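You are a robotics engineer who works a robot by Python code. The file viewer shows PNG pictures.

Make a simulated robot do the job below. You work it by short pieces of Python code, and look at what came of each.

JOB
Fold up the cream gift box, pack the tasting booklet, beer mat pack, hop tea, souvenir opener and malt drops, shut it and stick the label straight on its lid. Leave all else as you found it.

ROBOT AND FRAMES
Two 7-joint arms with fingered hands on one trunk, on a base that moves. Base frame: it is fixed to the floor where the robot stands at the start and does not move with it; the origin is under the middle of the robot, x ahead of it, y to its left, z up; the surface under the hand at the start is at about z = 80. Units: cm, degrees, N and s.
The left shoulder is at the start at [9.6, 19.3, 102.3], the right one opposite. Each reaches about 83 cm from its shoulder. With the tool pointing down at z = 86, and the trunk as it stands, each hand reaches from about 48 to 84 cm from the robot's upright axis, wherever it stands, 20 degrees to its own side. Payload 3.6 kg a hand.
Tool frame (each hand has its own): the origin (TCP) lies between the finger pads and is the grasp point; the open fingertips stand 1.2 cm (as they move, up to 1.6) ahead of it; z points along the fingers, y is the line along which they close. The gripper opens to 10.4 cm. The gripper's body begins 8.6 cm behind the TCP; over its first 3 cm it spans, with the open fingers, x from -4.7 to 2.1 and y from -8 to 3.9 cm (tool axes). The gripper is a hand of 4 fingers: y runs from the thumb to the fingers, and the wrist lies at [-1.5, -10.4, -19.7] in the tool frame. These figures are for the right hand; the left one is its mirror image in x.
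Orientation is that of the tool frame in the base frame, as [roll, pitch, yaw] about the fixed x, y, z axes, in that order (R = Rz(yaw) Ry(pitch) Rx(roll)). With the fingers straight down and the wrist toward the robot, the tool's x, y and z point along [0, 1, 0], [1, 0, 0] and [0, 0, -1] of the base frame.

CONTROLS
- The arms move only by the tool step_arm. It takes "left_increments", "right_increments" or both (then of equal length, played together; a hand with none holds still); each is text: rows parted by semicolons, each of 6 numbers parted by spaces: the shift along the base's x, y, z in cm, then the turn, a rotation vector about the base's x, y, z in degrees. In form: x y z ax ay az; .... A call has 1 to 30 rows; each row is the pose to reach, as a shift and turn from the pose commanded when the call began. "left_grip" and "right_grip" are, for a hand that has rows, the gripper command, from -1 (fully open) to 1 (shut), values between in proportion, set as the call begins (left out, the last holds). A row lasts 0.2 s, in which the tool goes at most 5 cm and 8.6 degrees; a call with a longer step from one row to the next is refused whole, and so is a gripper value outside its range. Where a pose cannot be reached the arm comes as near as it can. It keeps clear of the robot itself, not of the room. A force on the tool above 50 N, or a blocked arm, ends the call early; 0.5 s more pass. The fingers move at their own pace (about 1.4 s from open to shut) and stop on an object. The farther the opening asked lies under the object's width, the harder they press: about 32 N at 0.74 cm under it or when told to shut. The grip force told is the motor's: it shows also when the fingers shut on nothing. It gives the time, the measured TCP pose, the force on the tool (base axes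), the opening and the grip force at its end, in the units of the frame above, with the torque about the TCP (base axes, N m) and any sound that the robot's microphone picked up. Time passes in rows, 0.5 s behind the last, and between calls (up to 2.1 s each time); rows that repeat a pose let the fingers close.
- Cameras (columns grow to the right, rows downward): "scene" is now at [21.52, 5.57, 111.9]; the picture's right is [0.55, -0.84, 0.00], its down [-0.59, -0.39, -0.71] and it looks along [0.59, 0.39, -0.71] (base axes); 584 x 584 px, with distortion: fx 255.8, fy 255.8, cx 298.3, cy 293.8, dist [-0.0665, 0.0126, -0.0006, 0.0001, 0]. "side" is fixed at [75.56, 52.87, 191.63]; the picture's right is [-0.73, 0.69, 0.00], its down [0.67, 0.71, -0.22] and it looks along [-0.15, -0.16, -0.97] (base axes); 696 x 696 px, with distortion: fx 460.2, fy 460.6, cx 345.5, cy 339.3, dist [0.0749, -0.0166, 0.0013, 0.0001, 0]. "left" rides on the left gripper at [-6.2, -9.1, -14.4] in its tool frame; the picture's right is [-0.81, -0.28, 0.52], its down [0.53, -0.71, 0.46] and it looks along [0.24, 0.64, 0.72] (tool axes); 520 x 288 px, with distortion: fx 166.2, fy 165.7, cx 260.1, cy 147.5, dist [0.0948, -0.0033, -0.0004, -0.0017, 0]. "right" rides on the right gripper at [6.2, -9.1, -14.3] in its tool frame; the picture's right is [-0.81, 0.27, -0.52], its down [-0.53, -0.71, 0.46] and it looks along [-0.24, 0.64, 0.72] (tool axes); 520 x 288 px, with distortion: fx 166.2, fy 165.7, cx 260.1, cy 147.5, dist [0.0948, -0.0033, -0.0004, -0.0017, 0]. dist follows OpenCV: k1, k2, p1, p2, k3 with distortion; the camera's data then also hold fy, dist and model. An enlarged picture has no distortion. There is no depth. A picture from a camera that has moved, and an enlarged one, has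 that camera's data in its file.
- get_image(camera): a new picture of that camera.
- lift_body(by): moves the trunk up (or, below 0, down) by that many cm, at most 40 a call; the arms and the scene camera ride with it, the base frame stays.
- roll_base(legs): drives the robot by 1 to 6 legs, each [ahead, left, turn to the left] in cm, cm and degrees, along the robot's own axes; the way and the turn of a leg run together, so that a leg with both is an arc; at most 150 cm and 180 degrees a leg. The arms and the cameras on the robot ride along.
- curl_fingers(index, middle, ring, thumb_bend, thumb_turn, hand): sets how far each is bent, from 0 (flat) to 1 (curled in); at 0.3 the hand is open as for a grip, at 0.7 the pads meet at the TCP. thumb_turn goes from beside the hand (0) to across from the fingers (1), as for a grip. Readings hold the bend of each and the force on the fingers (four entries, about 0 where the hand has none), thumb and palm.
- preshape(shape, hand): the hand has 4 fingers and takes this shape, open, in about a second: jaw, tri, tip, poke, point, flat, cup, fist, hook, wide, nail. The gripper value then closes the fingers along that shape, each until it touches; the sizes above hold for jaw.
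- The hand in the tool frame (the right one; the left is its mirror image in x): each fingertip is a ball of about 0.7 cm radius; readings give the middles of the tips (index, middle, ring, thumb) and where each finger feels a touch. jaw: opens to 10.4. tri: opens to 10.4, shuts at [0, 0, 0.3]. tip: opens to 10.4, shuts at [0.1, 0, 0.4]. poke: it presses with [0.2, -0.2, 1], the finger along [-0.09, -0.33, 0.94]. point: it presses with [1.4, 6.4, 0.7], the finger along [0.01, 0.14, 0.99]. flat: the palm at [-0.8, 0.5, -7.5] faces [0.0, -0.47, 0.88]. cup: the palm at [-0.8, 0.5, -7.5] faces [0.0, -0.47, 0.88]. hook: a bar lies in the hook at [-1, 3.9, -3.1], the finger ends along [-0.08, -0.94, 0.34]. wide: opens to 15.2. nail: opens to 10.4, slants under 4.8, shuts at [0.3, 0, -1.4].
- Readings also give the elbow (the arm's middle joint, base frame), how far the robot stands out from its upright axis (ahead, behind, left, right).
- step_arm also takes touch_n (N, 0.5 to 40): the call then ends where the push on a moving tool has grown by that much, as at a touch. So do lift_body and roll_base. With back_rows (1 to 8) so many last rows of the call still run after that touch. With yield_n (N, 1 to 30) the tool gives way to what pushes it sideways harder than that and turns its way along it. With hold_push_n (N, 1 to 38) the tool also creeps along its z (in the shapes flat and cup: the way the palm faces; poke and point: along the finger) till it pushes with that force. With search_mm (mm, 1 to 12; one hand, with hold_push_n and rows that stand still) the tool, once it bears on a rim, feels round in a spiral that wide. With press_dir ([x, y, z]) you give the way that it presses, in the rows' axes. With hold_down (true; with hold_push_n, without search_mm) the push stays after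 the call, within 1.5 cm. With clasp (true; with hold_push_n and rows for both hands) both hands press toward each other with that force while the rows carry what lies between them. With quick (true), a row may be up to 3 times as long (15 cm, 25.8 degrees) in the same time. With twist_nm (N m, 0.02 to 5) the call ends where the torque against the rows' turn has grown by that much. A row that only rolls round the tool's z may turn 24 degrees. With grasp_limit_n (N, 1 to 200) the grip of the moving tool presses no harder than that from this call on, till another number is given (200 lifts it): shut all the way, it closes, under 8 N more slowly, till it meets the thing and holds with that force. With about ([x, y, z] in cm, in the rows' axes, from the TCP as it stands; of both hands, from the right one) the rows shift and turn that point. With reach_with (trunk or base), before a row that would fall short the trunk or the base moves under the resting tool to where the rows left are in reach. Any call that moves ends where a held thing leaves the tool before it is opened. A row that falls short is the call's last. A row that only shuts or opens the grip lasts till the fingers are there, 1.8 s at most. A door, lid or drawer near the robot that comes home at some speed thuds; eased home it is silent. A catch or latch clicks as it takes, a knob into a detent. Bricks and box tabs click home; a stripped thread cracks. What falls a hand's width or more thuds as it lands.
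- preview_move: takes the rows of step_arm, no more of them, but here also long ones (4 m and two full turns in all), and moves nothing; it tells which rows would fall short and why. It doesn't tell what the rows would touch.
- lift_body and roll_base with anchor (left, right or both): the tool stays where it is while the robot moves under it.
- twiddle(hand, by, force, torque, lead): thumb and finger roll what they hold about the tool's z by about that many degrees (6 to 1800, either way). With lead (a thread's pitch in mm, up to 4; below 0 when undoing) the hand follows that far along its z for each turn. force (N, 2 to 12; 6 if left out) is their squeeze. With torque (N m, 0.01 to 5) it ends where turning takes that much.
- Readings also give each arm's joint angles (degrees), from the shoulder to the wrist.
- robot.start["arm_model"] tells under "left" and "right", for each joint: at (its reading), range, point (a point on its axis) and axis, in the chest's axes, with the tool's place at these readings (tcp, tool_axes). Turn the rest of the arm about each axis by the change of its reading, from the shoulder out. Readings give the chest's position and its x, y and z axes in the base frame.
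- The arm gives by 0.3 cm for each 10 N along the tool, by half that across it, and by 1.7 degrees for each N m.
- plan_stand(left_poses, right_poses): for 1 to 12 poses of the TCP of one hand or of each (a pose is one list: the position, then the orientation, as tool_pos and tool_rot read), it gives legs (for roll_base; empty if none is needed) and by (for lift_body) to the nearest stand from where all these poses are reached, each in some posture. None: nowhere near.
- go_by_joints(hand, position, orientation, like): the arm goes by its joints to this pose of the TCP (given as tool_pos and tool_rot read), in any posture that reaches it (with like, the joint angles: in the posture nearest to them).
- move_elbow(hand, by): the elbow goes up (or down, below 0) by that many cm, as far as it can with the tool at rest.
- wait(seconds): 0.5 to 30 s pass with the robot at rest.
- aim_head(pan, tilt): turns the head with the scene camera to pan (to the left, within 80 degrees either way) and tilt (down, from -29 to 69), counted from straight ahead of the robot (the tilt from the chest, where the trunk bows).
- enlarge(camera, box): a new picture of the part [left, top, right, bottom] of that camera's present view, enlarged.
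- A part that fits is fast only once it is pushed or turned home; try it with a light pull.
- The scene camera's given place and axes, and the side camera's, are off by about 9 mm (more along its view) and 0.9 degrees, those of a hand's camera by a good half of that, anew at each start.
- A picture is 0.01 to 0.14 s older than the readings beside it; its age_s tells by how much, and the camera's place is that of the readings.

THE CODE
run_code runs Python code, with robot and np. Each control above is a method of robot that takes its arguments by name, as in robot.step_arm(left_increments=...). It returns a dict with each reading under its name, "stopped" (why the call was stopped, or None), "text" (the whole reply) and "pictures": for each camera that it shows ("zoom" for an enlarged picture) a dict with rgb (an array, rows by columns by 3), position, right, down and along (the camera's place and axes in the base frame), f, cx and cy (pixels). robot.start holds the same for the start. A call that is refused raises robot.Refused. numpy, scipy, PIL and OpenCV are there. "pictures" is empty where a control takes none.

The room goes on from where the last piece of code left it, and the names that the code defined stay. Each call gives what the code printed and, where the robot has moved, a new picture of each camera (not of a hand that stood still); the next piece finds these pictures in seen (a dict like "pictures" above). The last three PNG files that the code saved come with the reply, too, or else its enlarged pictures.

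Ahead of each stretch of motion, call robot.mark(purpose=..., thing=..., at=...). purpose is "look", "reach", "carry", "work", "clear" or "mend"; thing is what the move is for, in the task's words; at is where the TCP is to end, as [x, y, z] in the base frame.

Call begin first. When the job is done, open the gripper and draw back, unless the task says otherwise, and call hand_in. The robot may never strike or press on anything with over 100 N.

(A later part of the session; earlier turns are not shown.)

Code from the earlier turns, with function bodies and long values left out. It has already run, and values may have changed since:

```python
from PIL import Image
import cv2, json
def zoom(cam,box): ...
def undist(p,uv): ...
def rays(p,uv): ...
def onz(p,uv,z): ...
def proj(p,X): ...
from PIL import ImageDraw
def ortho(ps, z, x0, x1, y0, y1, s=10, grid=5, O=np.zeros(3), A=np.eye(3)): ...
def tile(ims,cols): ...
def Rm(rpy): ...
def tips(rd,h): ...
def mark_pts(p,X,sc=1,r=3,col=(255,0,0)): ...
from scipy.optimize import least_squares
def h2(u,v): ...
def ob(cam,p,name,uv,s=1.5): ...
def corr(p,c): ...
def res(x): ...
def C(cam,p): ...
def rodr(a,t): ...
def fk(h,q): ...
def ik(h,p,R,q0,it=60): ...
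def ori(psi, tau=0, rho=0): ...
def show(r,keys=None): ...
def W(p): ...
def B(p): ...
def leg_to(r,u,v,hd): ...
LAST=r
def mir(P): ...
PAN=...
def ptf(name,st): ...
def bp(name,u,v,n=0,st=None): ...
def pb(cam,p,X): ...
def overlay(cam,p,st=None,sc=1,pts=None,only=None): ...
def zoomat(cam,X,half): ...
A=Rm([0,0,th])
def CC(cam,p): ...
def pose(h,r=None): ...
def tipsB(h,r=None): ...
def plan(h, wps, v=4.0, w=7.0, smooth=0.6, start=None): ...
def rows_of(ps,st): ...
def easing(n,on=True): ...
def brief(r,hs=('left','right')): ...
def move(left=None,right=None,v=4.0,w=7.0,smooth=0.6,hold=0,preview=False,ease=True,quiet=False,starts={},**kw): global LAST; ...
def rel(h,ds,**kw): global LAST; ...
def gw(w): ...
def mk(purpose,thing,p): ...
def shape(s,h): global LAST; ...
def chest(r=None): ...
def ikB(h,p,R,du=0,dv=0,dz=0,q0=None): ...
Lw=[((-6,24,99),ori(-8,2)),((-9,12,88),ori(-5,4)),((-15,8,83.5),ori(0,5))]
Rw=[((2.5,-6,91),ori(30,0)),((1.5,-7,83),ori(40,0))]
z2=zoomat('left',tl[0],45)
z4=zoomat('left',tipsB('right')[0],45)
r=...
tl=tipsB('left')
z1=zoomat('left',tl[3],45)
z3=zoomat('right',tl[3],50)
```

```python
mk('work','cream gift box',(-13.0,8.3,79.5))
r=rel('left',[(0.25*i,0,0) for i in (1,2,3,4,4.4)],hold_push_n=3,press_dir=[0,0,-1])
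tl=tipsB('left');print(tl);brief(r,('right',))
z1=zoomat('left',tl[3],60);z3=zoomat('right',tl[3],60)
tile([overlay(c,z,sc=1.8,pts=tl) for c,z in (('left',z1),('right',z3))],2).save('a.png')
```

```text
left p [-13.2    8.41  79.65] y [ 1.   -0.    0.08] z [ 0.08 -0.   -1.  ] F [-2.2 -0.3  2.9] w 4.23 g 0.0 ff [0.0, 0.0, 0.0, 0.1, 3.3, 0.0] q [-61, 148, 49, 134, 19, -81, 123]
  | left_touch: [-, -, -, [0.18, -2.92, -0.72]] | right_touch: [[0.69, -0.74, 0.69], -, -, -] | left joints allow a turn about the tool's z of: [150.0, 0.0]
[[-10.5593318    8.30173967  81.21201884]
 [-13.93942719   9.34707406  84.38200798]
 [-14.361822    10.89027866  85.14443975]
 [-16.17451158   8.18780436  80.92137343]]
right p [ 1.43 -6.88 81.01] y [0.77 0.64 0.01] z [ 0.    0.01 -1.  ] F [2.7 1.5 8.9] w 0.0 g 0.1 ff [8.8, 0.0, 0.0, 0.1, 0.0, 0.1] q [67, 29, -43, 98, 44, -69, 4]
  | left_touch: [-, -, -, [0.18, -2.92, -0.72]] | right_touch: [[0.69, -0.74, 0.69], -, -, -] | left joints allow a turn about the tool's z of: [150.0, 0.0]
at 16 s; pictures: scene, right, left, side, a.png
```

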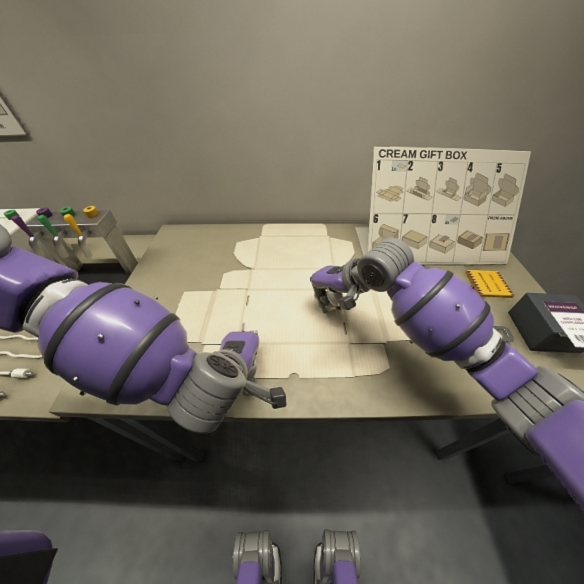

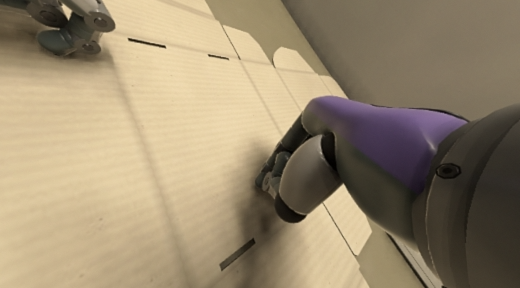

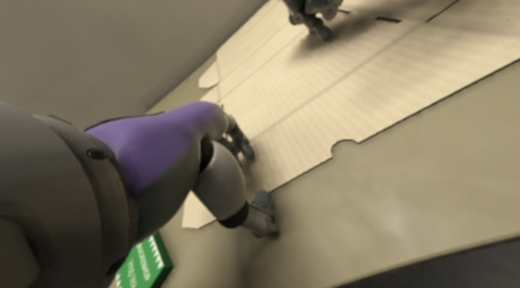

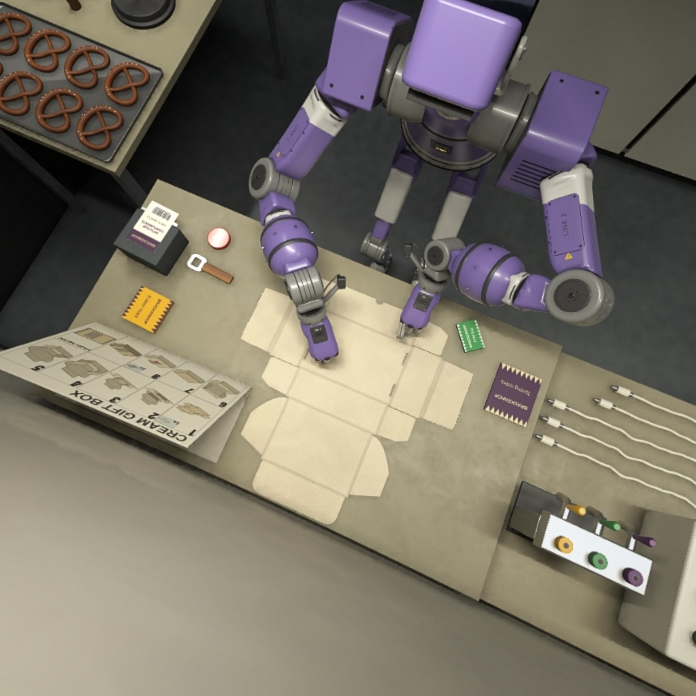

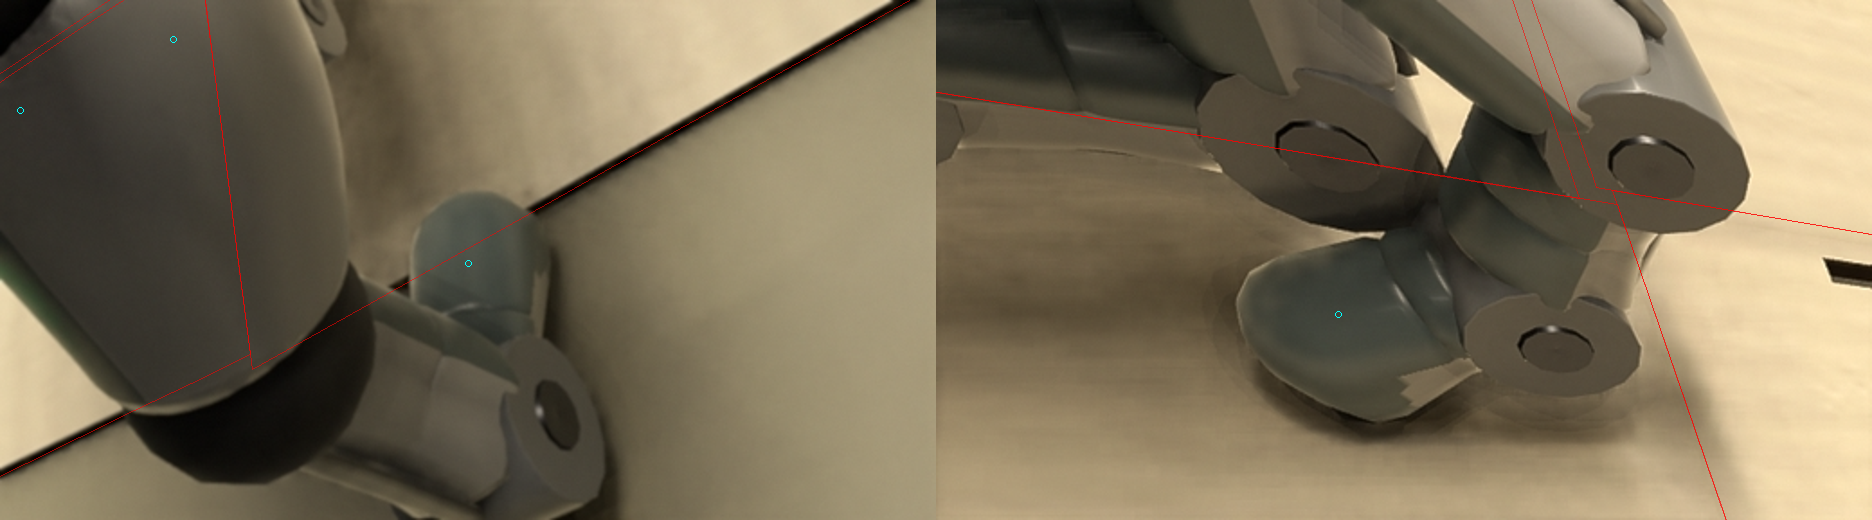

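```python
r=rel('left',[(0.25*i,0,0) for i in (1,2,3,3.2)],hold_push_n=3,press_dir=[0,0,-1])
tl=tipsB('left');print(tl);brief(r,('right',));print(r['right_fingertips'])
z1=zoomat('left',tl[3],60);z3=zoomat('right',tl[3],60)
tile([overlay(c,z,sc=1.8,pts=tl) for c,z in (('left',z1),('right',z3))],2).save('a.png')
```

```text
left p [-12.44   8.36  79.52] y [1.   0.   0.08] z [ 0.08 -0.   -1.  ] F [-3.   0.4  0.3] w 4.27 g 0.0 ff [0.0, 0.1, 0.1, 0.0, 3.9, 0.0] q [-61, 147, 49, 133, 19, -80, 122]
  | left_touch: [-, -, -, [0.22, -2.42, -0.71]] | right_touch: [[0.74, -0.9, 0.71], -, -, -] | left joints allow a turn about the tool's z of: [150.0, 0.0]
[[ -9.79773041   8.258003    81.08644088]
 [-13.18517625   9.29188917  84.25233571]
 [-13.61160261  10.83301922  85.016717  ]
 [-15.56256497   8.27468057  80.78295399]]
right p [ 1.39 -6.94 80.84] y [0.77 0.64 0.01] z [ 0.01  0.01 -1.  ] F [ 1.5 -1.7 10.2] w 0.0 g 0.2 ff [10.5, 0.0, 0.0, 0.1, 0.0, 0.0] q [67, 29, -43, 98, 44, -69, 4]
  | left_touch: [-, -, -, [0.22, -2.42, -0.71]] | right_touch: [[0.74, -0.9, 0.71], -, -, -] | left joints allow a turn about the tool's z of: [150.0, 0.0]
[[0.34, -0.9, -0.21], [-0.9, -0.43, -4.65], [-2.46, -0.67, -5.64], [0.62, -0.33, -4.1]]
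at 18 s; pictures: scene, left, side, a.png
```

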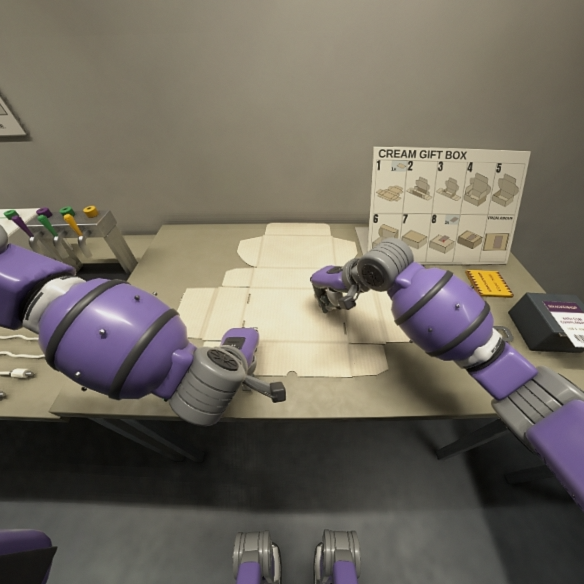

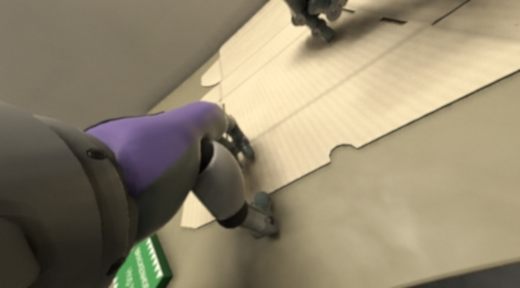

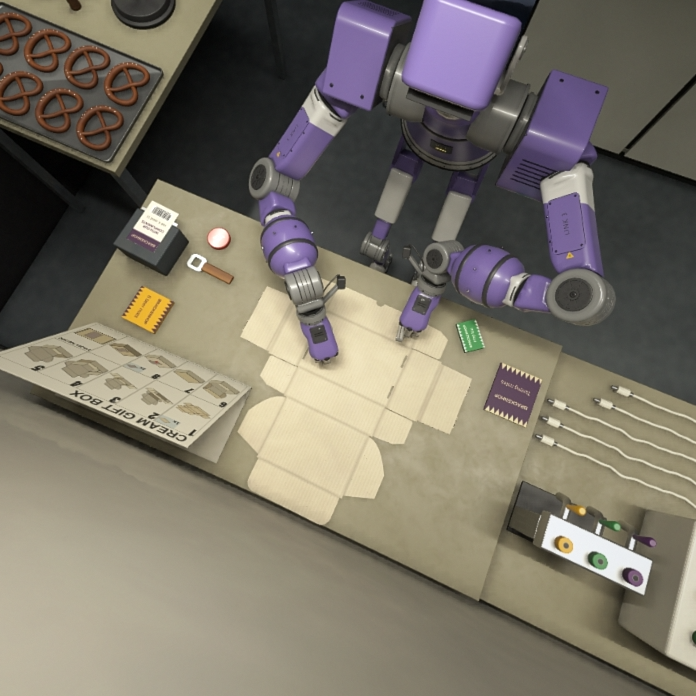

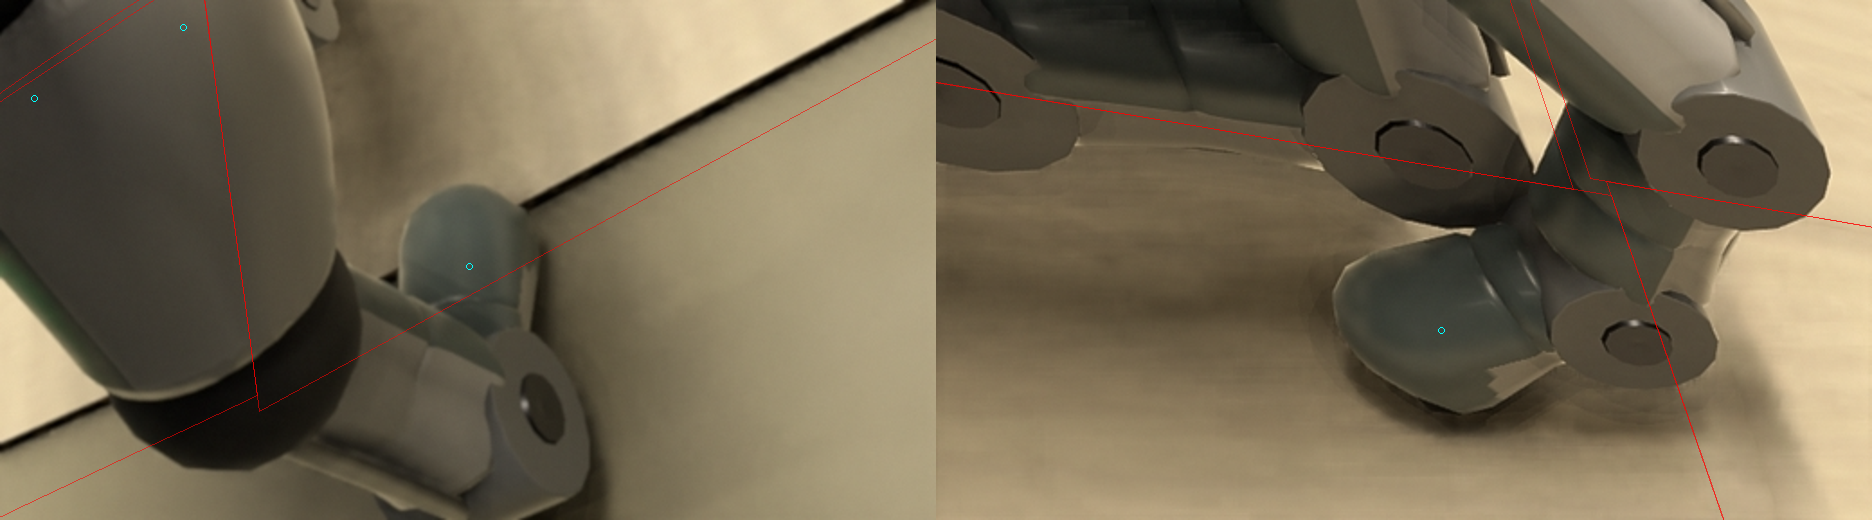

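```python
from scipy.ndimage import map_coordinates
def fit_edges(pics,names,params,st,rng=(14,7,4),verbose=True,skip=None):
    st=dict(st)
    segs=[]
    for n in names:
        par,hp,od,poly=PAN[n]
        for a,b in zip(poly,poly[1:]+poly[:1]):
            a=np.array(a,float);b=np.array(b,float);L=np.linalg.norm(b-a)
            if L<1.5: continue
            m=(a+b)/2
            if par is None: continue
            if abs((m-hp)@np.array(od))<0.4: continue
            if any(PAN[c][0]==n and abs((m-np.array(PAN[c][1]))@np.array(PAN[c][2]))<0.3 for c in PAN): continue
            if skip and skip(n,m): continue
            for t in np.arange(0.5,L-0.4,0.7): segs.append((n,a+(b-a)*t/L,(b-a)/L))
    def pts(st,d=0):
        tf={n:ptf(n,st) for n in names}
        return np.array([tf[n][0]@np.r_[p+d*t,0.1]+tf[n][1] for n,p,t in segs])
    G=[cv2.GaussianBlur(p['rgb'].astype(np.float32).mean(2),(0,0),1.0) for c,p in pics]
    for R_ in rng:
        X=pts(st);X2=pts(st,0.2);ob=[]
        for (c,p),g in zip(pics,G):
            uv=pb(c,p,X);t=pb(c,p,X2)-uv;t/=np.linalg.norm(t,axis=1,keepdims=True)+1e-9;nn=np.stack([-t[:,1],t[:,0]],1)
            s=np.arange(-R_,R_+.1,0.5);S=uv[:,None]+s[None,:,None]*nn[:,None]
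            prof=map_coordinates(g,[S[...,1],S[...,0]],order=1,mode='nearest');gr=np.abs(np.gradient(prof,axis=1))
            k=gr.argmax(1);ok=(gr.max(1)>2.0)&(k>0)&(k<len(s)-1)&(uv[:,0]>R_)&(uv[:,1]>R_)&(uv[:,0]<g.shape[1]-R_)&(uv[:,1]<g.shape[0]-R_)
            ob.append((ok,uv+s[k][:,None]*nn,nn))
        def rs(x):
            s2=dict(st);s2.update(zip(params,x));X=pts(s2)
            return np.concatenate([((pb(c,p,X)-o[1])*o[2]).sum(1)[o[0]] for (c,p),o in zip(pics,ob)])
        so=least_squares(rs,[st.get(k,0.) for k in params],loss='cauchy',f_scale=max(1,R_/5),diff_step=None)
        st.update(zip(params,so.x))
    if verbose: print({k:round(float(st[k]),2) for k in params},'n',len(so.fun),'inl',int((np.abs(so.fun)<1.5).sum()))
    return st
def sidez(): return zoom('side',[220,260,500,540])
zs_=sidez()
ST=fit_edges([('side',zs_)],[n for n in PAN],['u','v','yaw'],dict(u=0.3,v=0,yaw=-2.5),rng=(14,8,4))
overlay('side',zs_,sc=1.5).save('a.png')
print(bp('F',-15.66,8.3),bp('F',-7.85,8.3))
```

```text
{'u': 0.35, 'v': -0.17, 'yaw': -1.86} n 316 inl 276
[-15.02822224   8.63728029  80.25      ] [-7.22232202  8.38425524 80.25      ]
at 18 s; pictures: a.png
```

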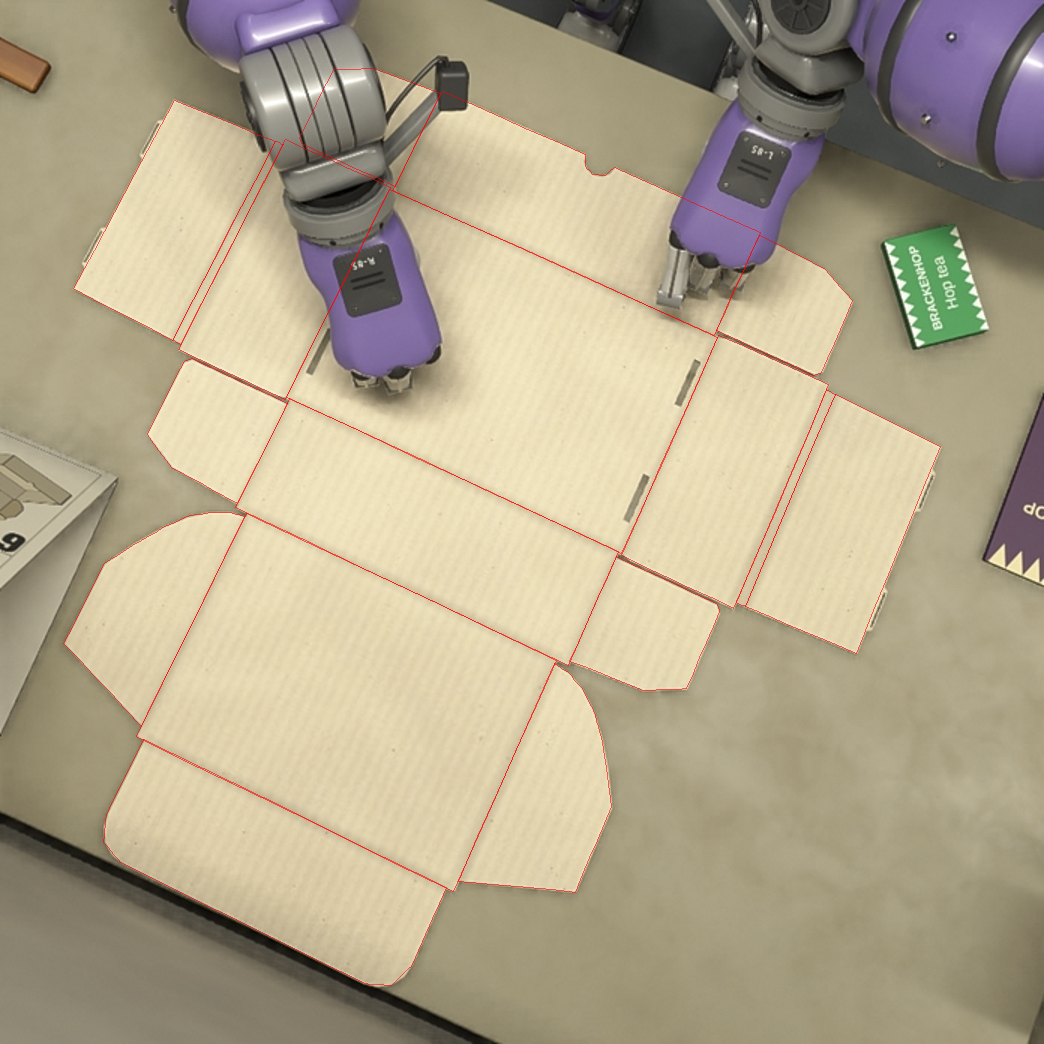

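```python
mk('work','cream gift box',(-11.4,8.3,82.8))
ds=[]
for a,dr in ((1.5,0.08),(4,0.15),(8,0.2),(13,0.25),(19,0.3),(25,0.33)):
    a=np.radians(a);ds.append((7.8-(7.8-dr)*np.cos(a),0,(7.8-dr)*np.sin(a)))
r=rel('left',ds)
tl=tipsB('left');print(tl);brief(r,('right',))
z1=zoomat('left',tl[3],90);z3=zoomat('right',tl[3],90)
tile([overlay(c,z,sc=1.8,pts=tl) for c,z in (('left',z1),('right',z3))],2).save('a.png')
```

```text
left p [-11.13   8.34  82.73] y [ 1.   -0.    0.09] z [ 0.09 -0.   -1.  ] F [-0.1  0.6 -0.6] w 4.23 g 0.0 ff [0.1, 0.0, 0.1, 0.1, 0.1, 0.1] q [-57, 145, 52, 134, 24, -79, 118]
  | right_touch: [[0.68, -0.69, 0.81], -, -, -] | left joints allow a turn about the tool's z of: [80.0, -10.0]
[[ -8.49550593   8.225471    84.301043  ]
 [-11.88666566   9.26526444  87.46102168]
 [-12.31173974  10.80713677  88.22465885]
 [-14.14926173   8.29205147  83.98685767]]
right p [ 1.56 -6.96 81.07] y [0.77 0.64 0.01] z [ 0.01  0.01 -1.  ] F [ 0.2 -0.1 10.6] w 0.0 g 0.1 ff [11.2, 0.0, 0.0, 0.0, 0.0, 0.0] q [67, 29, -43, 99, 44, -69, 4]
  | right_touch: [[0.68, -0.69, 0.81], -, -, -] | left joints allow a turn about the tool's z of: [80.0, -10.0]
at 19 s; pictures: scene, left, side, a.png
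```

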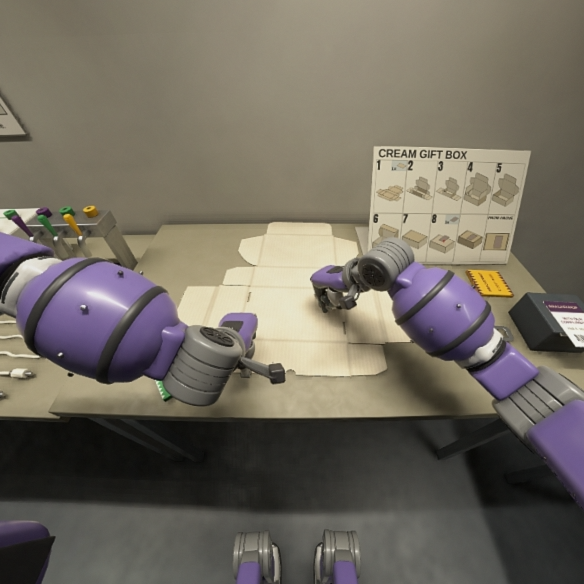

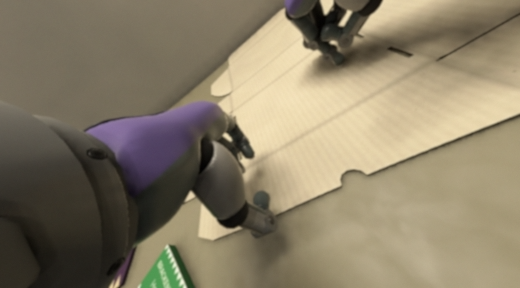

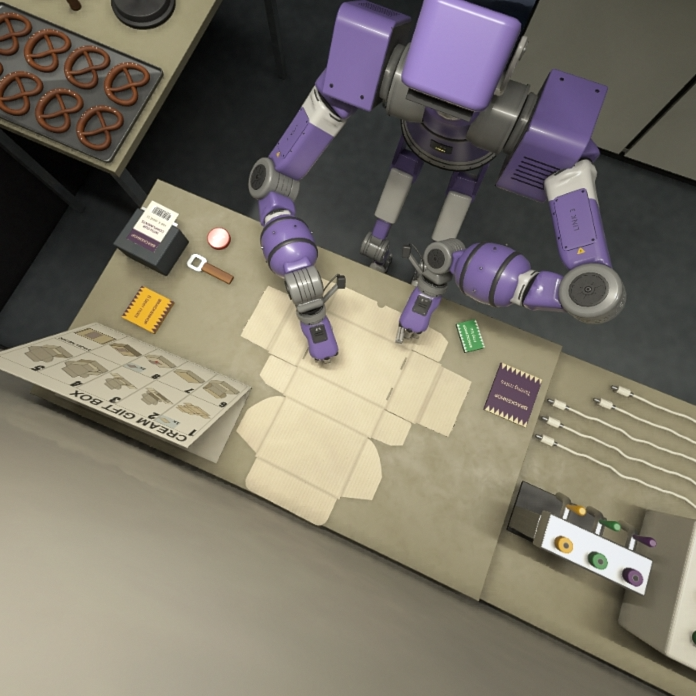

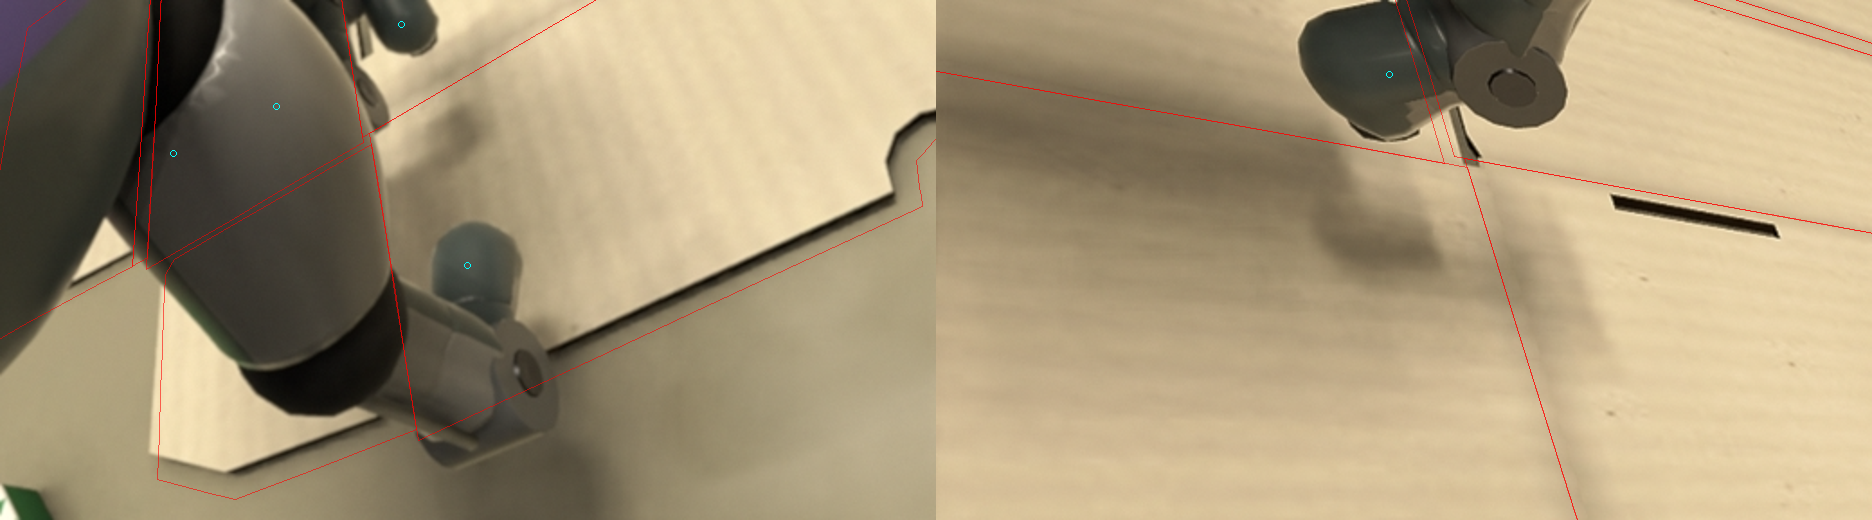

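```python
zs_=sidez()
ST=fit_edges([('side',zs_)],[n for n in PAN if n not in('F','eFL','eFR')],['u','v','yaw'],ST,rng=(10,6,3))
zl=zoom('left',[180,100,500,277]);zsc=zoom('scene',[250,290,400,440])
for pics in ([('left',zl)],[('scene',zsc)],[('side',zs_)]):
    s=fit_edges(pics,['F','eFL','eFR'],['F'],dict(ST,F=2),rng=(10,6,3))
ST['F']=s['F']
tile([overlay('left',zl,sc=2),overlay('scene',zsc,sc=1.5)],2).save('a.png')
tile([cv2.resize(zoomat('left',bp('F',-15.66,1),45)['rgb'],None,fx=2,fy=2),zoomat('scene',bp('F',-15.66,-12),35)['rgb']],2).save('b.png')
```

```text
{'u': 0.59, 'v': -0.11, 'yaw': -2.76} n 233 inl 211
{'F': 3.21} n 36 inl 32
{'F': 3.25} n 38 inl 28
{'F': 1.78} n 54 inl 48
at 19 s; pictures: none, as the robot has not moved
```

View /workdir/runs/start0/a.png

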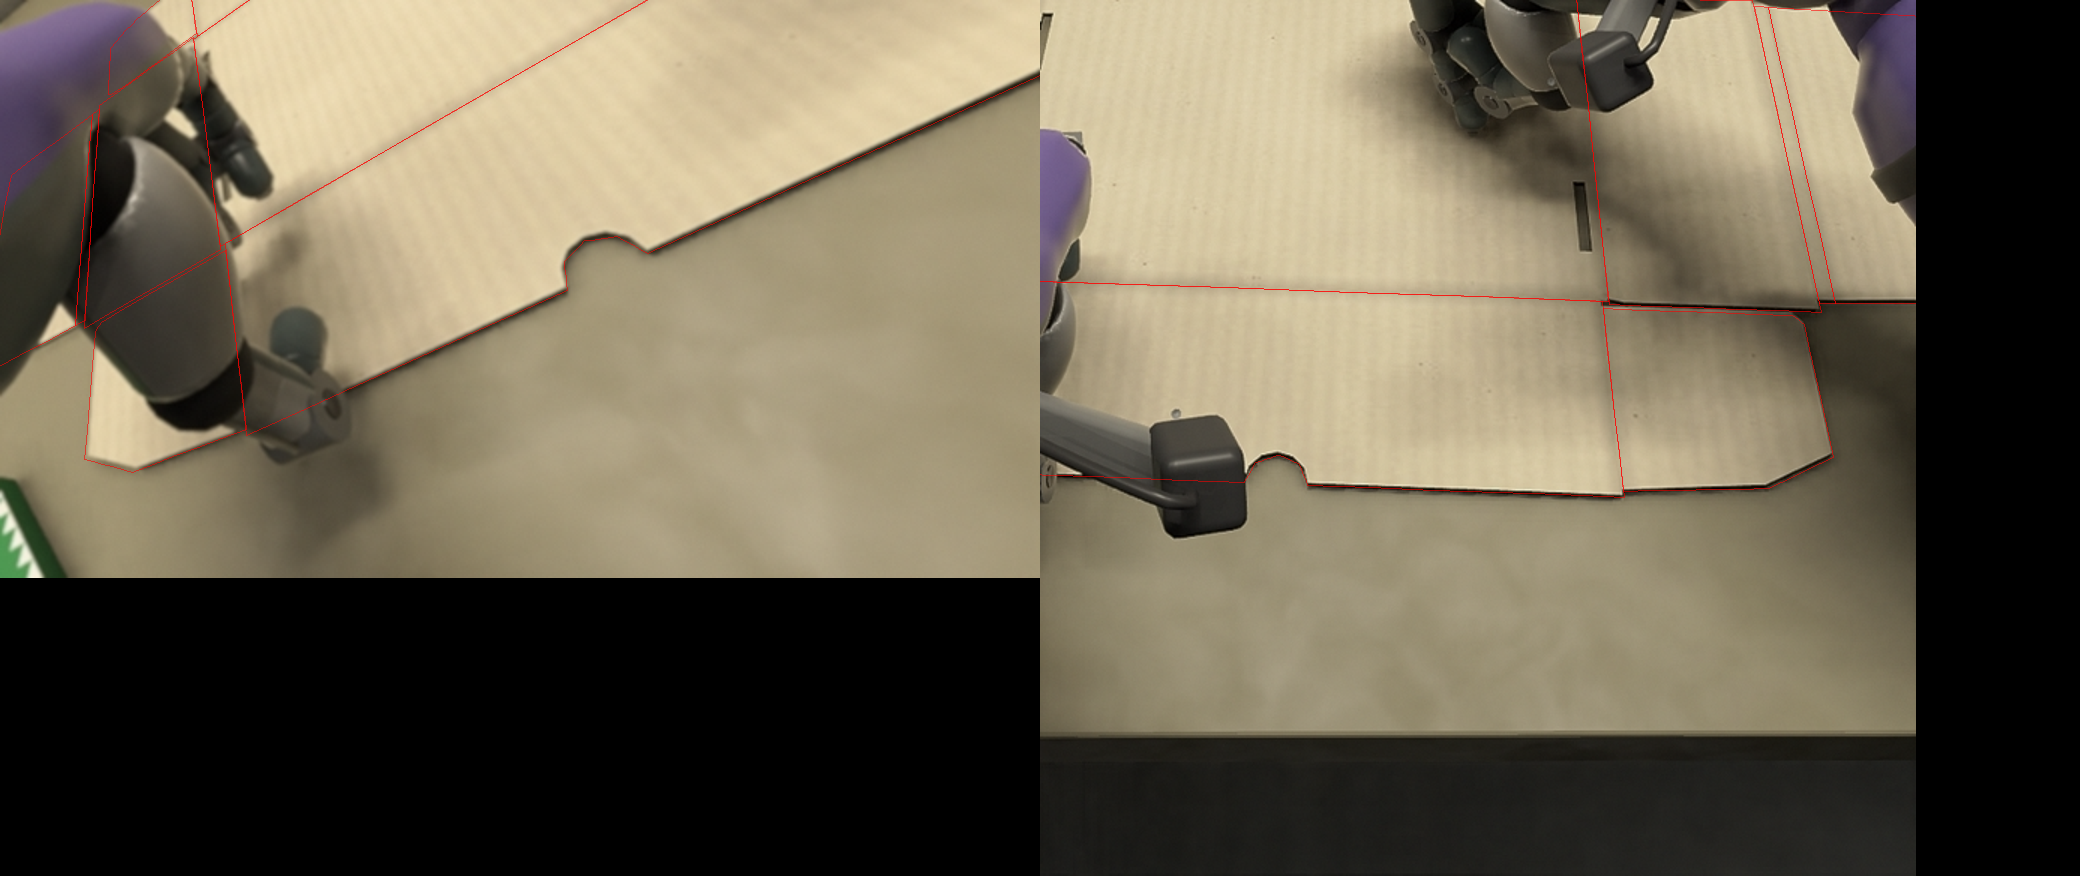

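View /workdir/runs/start0/b.png

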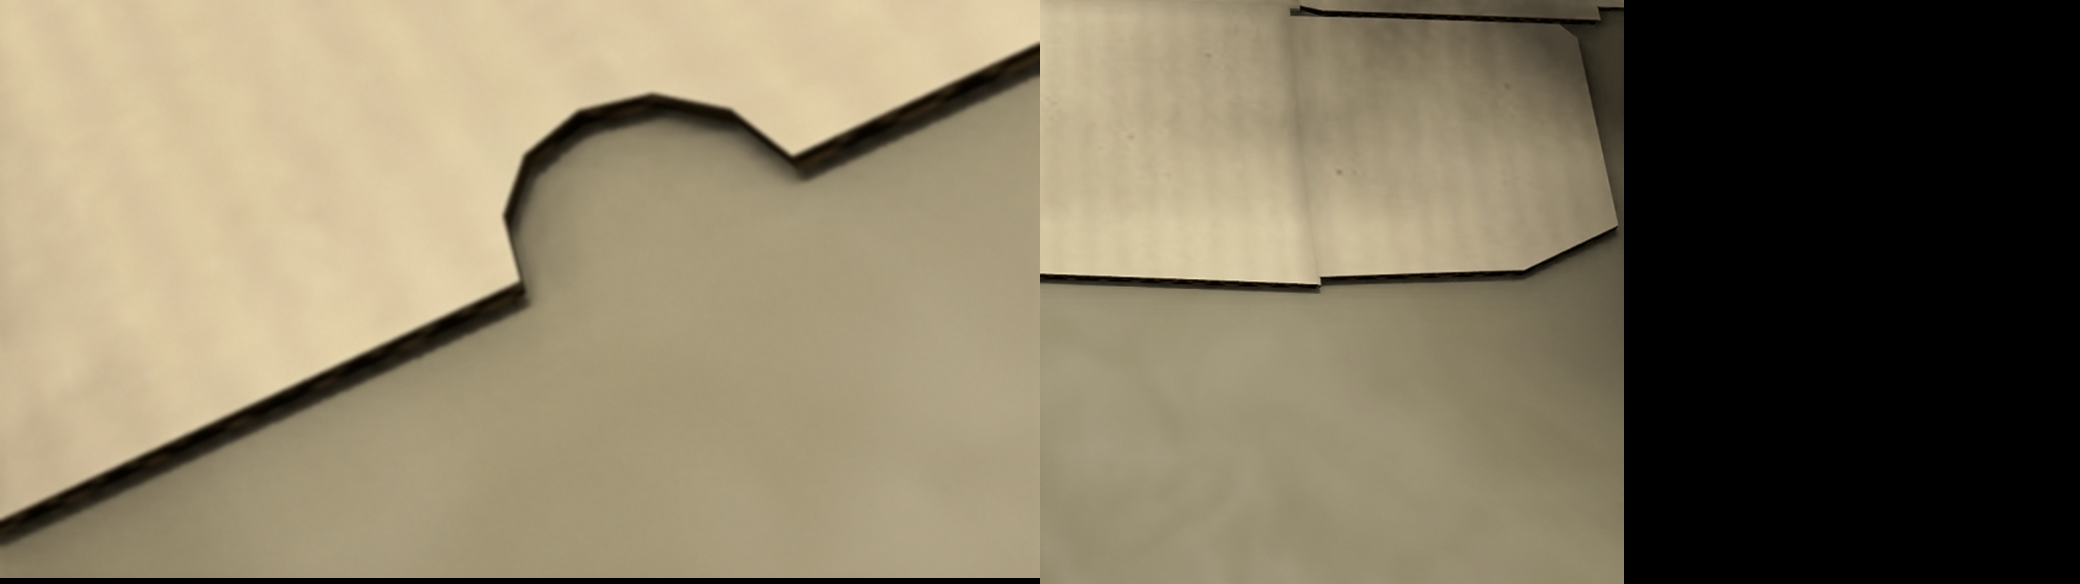

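```python
def virt(cam,X,half_cm,n=700,up=(0,0,1.)):
    p=robot.get_image(camera=cam)['pictures'][cam]; q=CC(cam,p); X=np.array(X,float)
    c=B(q['position']); d=X-c; D=np.linalg.norm(d); d/=D
    rt=np.cross(d,up); rt/=np.linalg.norm(rt); dn=np.cross(d,rt)
    g=np.linspace(-half_cm,half_cm,n); GX,GY=np.meshgrid(g,g)
    P=X+GX.reshape(-1,1)*rt+GY.reshape(-1,1)*dn
    uv=pb(cam,p,P[::97]); h,w=p['rgb'].shape[:2]
    lo=np.clip(uv.min(0)-3,0,[w-10,h-10]);hi=np.clip(uv.max(0)+3,10,[w,h])
    bw=max(hi[0]-lo[0],(hi[1]-lo[1])*w/h,20);bh=bw*h/w;cx=np.clip((lo[0]+hi[0])/2,bw/2,w-bw/2);cy=np.clip((lo[1]+hi[1])/2,bh/2,h-bh/2)
    z=zoom(cam,[int(max(0,cx-bw/2)),int(max(0,cy-bh/2)),int(min(w,cx+bw/2)),int(min(h,cy+bh/2))])
    uv=pb(cam,z,P).astype(np.float32).reshape(n,n,2)
    img=cv2.remap(z['rgb'],uv[...,0],uv[...,1],cv2.INTER_CUBIC)
    f=D*(n-1)/(2*half_cm)
    return dict(rgb=img,position=W(c),right=A@rt,down=A@dn,along=A@d,f=f,cx=(n-1)/2,cy=(n-1)/2,virt=True)
_CC=CC
def CC(cam,p): return p if p.get('virt') else _CC(cam,p)
tl=tipsB('left');tr=tipsB('right')
def axes_on(im,cam,p,X,L=1):
    d=ImageDraw.Draw(im)
    for e,c in zip(np.eye(3),('red','green','blue')):
        uv=pb(cam,p,[X,X+e*L]); d.line([tuple(uv[0]),tuple(uv[1])],fill=c)
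    return im
ims=[]
for cam,X in (('right',tl[0]),('left',tl[0]),('left',tl[3]),('left',tr[0]),('scene',tr[0]),('scene',tl[0])):
    v_=virt(cam,X,2.5,600); ims.append(axes_on(Image.fromarray(v_['rgb']),cam,v_,X)); print(cam,np.round(v_['along']@A,2))
tile(ims,3).save('nail.png')
```

```text
right [ 0.09  0.83 -0.55]
left [ 0.69  0.32 -0.64]
left [ 0.47  0.39 -0.79]
left [ 0.78 -0.32 -0.54]
scene [ 0.62 -0.11 -0.78]
scene [ 0.54  0.17 -0.83]
at 19 s; pictures: nail.png
```

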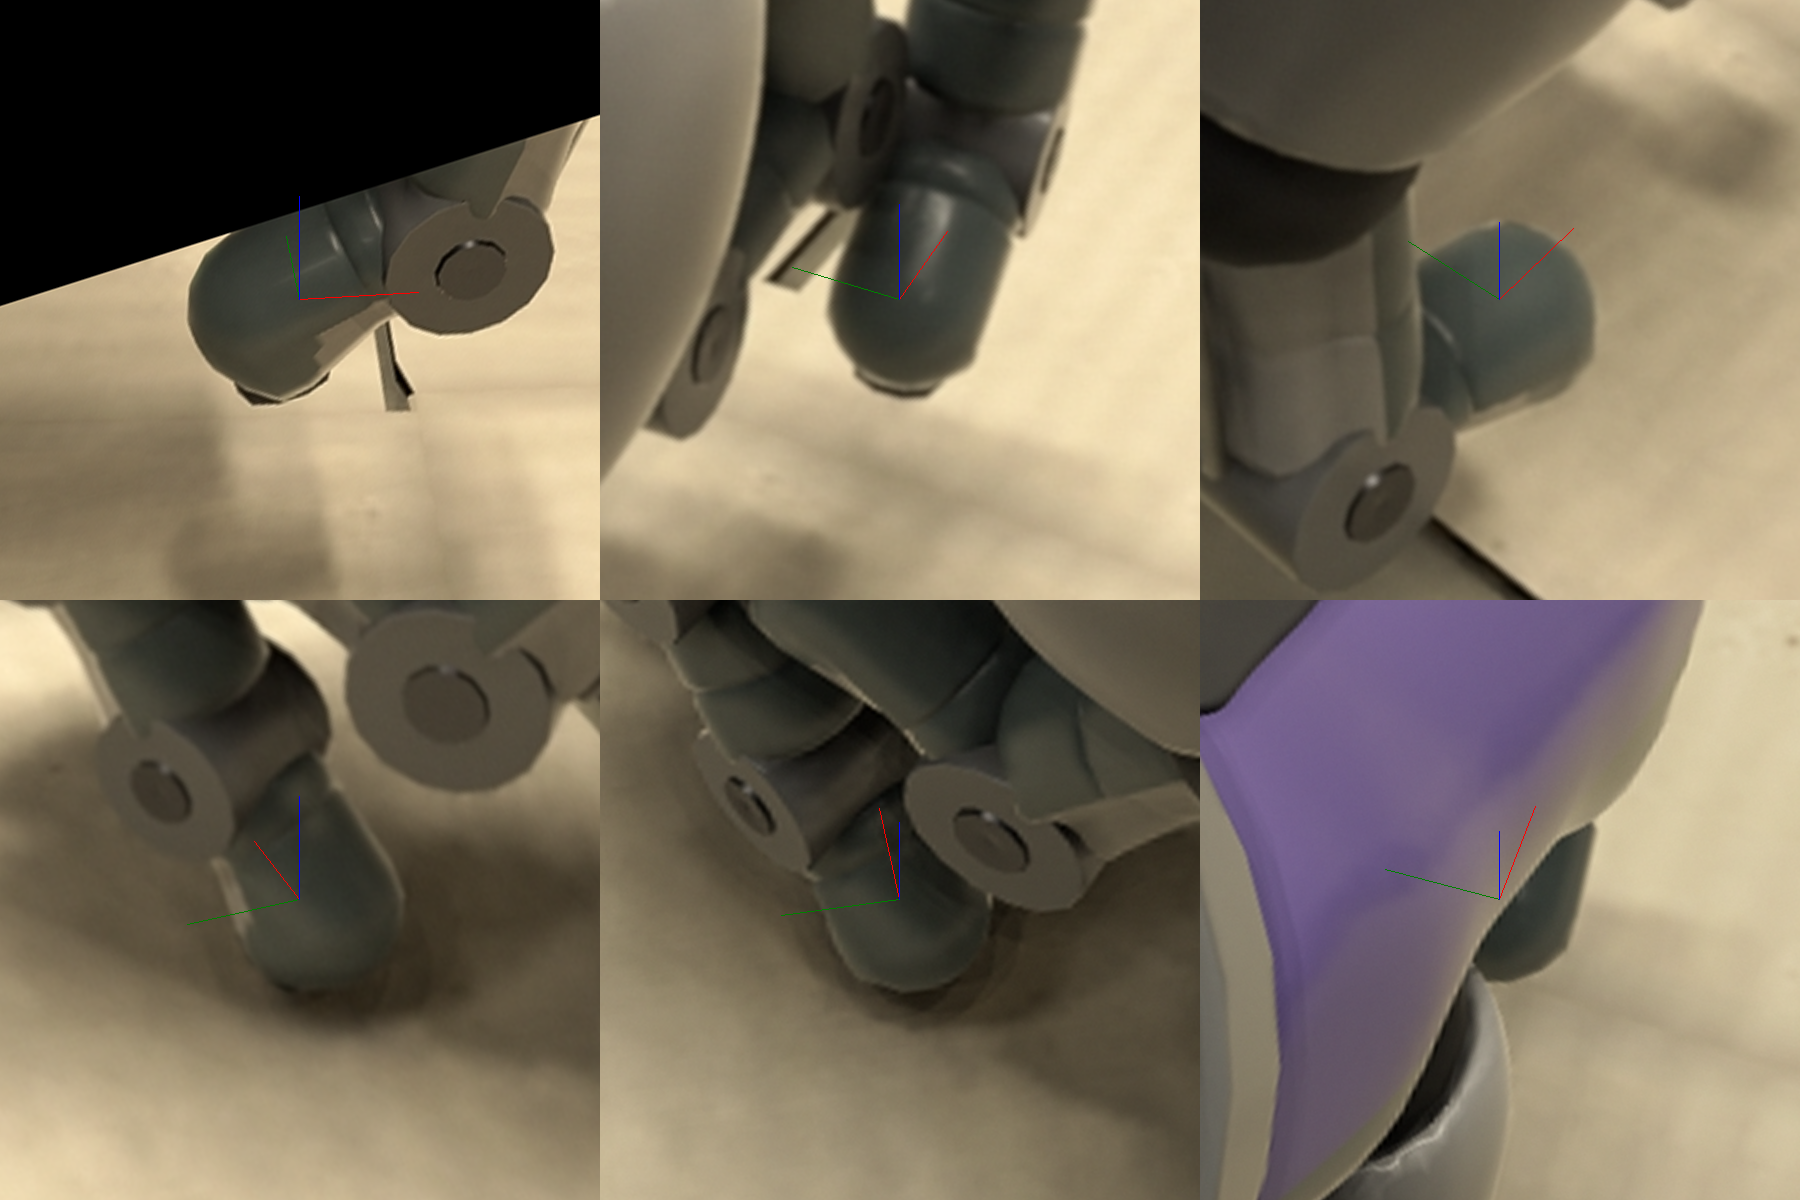

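```python
ST['F']=0
def tcp_for(tip_world,tip_tool,R): return np.array(tip_world,float)-R@np.array(tip_tool,float)
def curl(h,**kw):
    global LAST
    LAST=robot.curl_fingers(hand=h,**kw); print(h,LAST[h+'_fingertips'],LAST[h+'_bend'])
TH=np.array([0,-5.9,0.27])
RL=ori(-3,-6); pL=tcp_for(bp('F',-17.4,8.0)*[1,1,0]+[0,0,83.0],TH,RL); print(pL)
Rw=[((1.3,-6.8,84),None),((-0.5,-4,83.5),ori(80,0))]
Lw=[(pL+[0,0,1.5],RL)]
r=move(left=Lw,right=Rw,preview=True)
mk('mend','cream gift box',(-0.5,-4,81.3))
move(left=Lw,right=Rw,left_grip=-1,v=2.5)
shape('jaw','right')
curl('left',index=0.93)
brief(LAST)
```

```text
[-10.51637227   8.41065127  82.65180298]
8 rows: every row is in reach
left fingertips at the last pose, as now bent (base frame): [[48.1, 45.0, 85.2], [45.1, 44.9, 88.8], [44.3, 46.3, 89.8], [42.8, 43.0, 85.9]]
right fingertips at the last pose, as now bent (base frame): [[59.0, 35.5, 83.0], [60.2, 36.3, 87.6], [61.8, 36.4, 88.5], [58.7, 36.0, 87.0]]
left p [-10.53   8.49  84.12] y [ 0.99 -0.05 -0.1 ] z [-0.1   0.01 -0.99] F [-0.3 -0.4 -0.5] w 9.35 g 0.1 ff [0.1, 0.1, 0.1, 0.0, 0.1, 0.0] q [-50, 143, 55, 130, 44, -67, 105]
right p [-0.76 -4.08 82.94] y [ 0.17  0.99 -0.01] z [ 0.   -0.01 -1.  ] F [-0.2 -0.3  0.4] w 0.0 g 0.1 ff [0.0, 0.0, 0.0, 0.0, 0.1, 0.0] q [76, 26, -46, 88, 72, -76, -39]
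  | left joints allow a turn about the tool's z of: [50.0, -20.0] | right joints allow a turn about the tool's z of: [120.0, -130.0]
right jaw [[0.6, 5.59, 0.37], [-1.13, 5.23, 0.49], [-2.69, 5.23, 0.19], [0.04, -5.63, 0.26]] [0.32, 0.35, 0.35, 0.32, 0.97] 9.61
left [[-0.6, -0.33, -0.14], [0.92, -0.35, -4.78], [2.46, -0.71, -5.58], [0.06, -5.92, 0.2]] [0.74, 0.93, 0.95, 0.34, 0.98]
left p [-10.53   8.47  84.11] y [ 0.99 -0.05 -0.11] z [-0.11  0.01 -0.99] F [1.  0.  0.2] w 4.23 g 0.1 ff [0.1, 0.1, 0.1, 0.0, 0.0, 0.0] q [-50, 143, 55, 130, 44, -67, 105]
right p [-0.75 -4.11 82.92] y [ 0.17  0.99 -0.01] z [ 0.   -0.01 -1.  ] F [-0.1  0.6  0.1] w 10.18 g 0.1 ff [0.0, 0.0, 0.1, 0.1, 0.0, 0.1] q [76, 26, -46, 88, 72, -76, -39]
  | left_mean force: [-0.19, -0.11, -0.12] | right_mean force: [0.08, 0.37, -0.04]
at 24 s; pictures: scene, right, left, side
```

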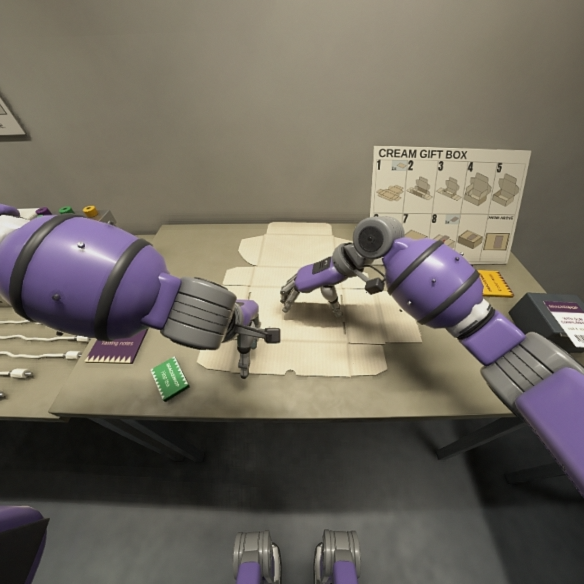

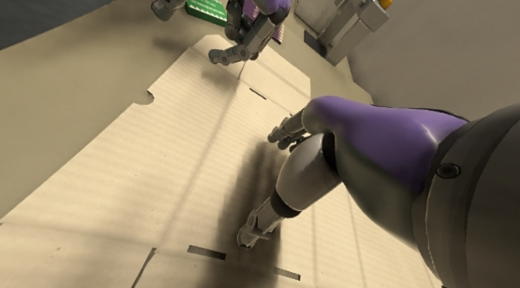

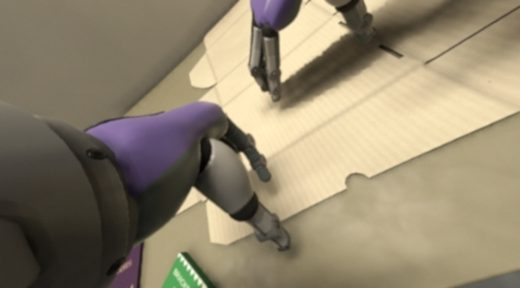

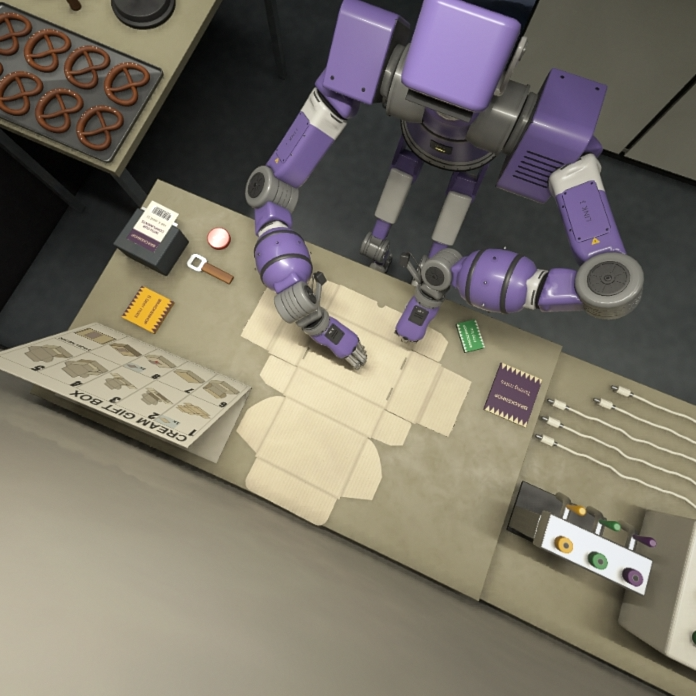

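```python
mk('work','cream gift box',(-0.75,-4.1,81.3))
r=rel('right',[(0,0,-0.8),(0,0,-1.4),(0,0,-1.8),(0,0,-1.9),(0,0,-1.9),(0,0,-1.9)],hold_push_n=18,hold_down=True,press_dir=[0,0,-1])
print(tipsB('right'));print(r['left_fingertips'])
tl=tipsB('left');print(tl)
e=bp('F',-15.66,8.0);print(e)
du=(e[0]-1.1)-tl[3][0];dz=80.85-tl[3][2]
mk('reach','cream gift box',pose('left')[0]+[du,0,dz])
r=rel('left',[(du*.5,0,dz*.45),(du,0,dz*.85),(du,0,dz),(du,0,dz),(du,0,dz),(du,0,dz)],hold_push_n=1.5,press_dir=[0,0,-1])
tl=tipsB('left');print(tl);brief(r,('right',))
ims=[]
for cam,X in (('right',tl[3]),('left',tl[3]),('scene',tl[3])):
    v_=virt(cam,X,3,600); ims.append(axes_on(overlay(cam,v_),cam,v_,X))
tile(ims,3).save('a.png')
```

```text
right p [-0.62 -3.77 81.28] y [0.17 0.98 0.03] z [ 0.02  0.03 -1.  ] F [-3.2 -5.9 20. ] w 10.18 g 0.1 ff [0.0, 18.7, 0.0, 0.1, 1.4, 0.0] q [74, 26, -46, 86, 72, -73, -42]
  | left_mean force: [0.04, 0.06, -0.11] | right_mean force: [-0.42, -4.99, 19.98] | right_touch: [-, [-0.79, 6.04, 1.2], -, [0.02, -6.06, 0.81]] | right joints allow a turn about the tool's z of: [140.0, -90.0]
[[-0.28000081  2.08090626 81.20341507]
 [ 1.47813346  1.66935857 81.02539154]
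 [ 3.21569053  1.65840042 81.48807434]
 [-1.69615723 -9.6969595  80.91053402]]
[[-0.49, -1.67, -3.19], [0.92, -0.35, -4.78], [2.46, -0.71, -5.58], [0.06, -5.92, 0.2]]
[[-11.93048124   8.05343496  87.61622707]
 [-10.38052081   9.38233263  89.06199803]
 [-10.57477999  10.9330348   89.89793233]
 [-16.47660465   8.84533464  84.6900082 ]]
[-14.66621357   8.63540952  80.25      ]
left p [-9.89  8.44 80.11] y [ 0.99 -0.05 -0.11] z [-0.11  0.01 -0.99] F [-0.5 -0.1  0.8] w 5.1 g 0.8 ff [0.0, 0.0, 0.1, 0.0, 1.5, 0.0] q [-56, 145, 53, 124, 38, -64, 106]
  | left_mean force: [0.42, 0.12, 1.57] | left_touch: [-, -, -, [0.0, -6.05, 0.81]] | right_mean force: [-0.18, -6.73, 16.5] | right_touch: [-, [-0.88, 6.17, 1.12], -, [0.03, -5.81, 0.77]] | left joints allow a turn about the tool's z of: [50.0, -10.0]
[[-10.81341413   8.08134017  84.72423177]
 [ -9.67345788   9.34549881  84.90143979]
 [ -9.86751673  10.89571208  85.73832686]
 [-15.78379688   8.79858765  80.55063004]]
right p [-0.63 -3.91 81.31] y [0.17 0.99 0.02] z [ 0.02  0.02 -1.  ] F [-2.9 -6.4 18.1] w 9.38 g 0.1 ff [0.1, 16.5, 0.0, 0.0, 1.3, 0.1] q [74, 26, -46, 86, 72, -73, -42]
  | left_mean force: [0.42, 0.12, 1.57] | left_touch: [-, -, -, [0.0, -6.05, 0.81]] | right_mean force: [-0.18, -6.73, 16.5] | right_touch: [-, [-0.88, 6.17, 1.12], -, [0.03, -5.81, 0.77]] | left joints allow a turn about the tool's z of: [50.0, -10.0]
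at 28 s; pictures: scene, right, left, side, a.png
```

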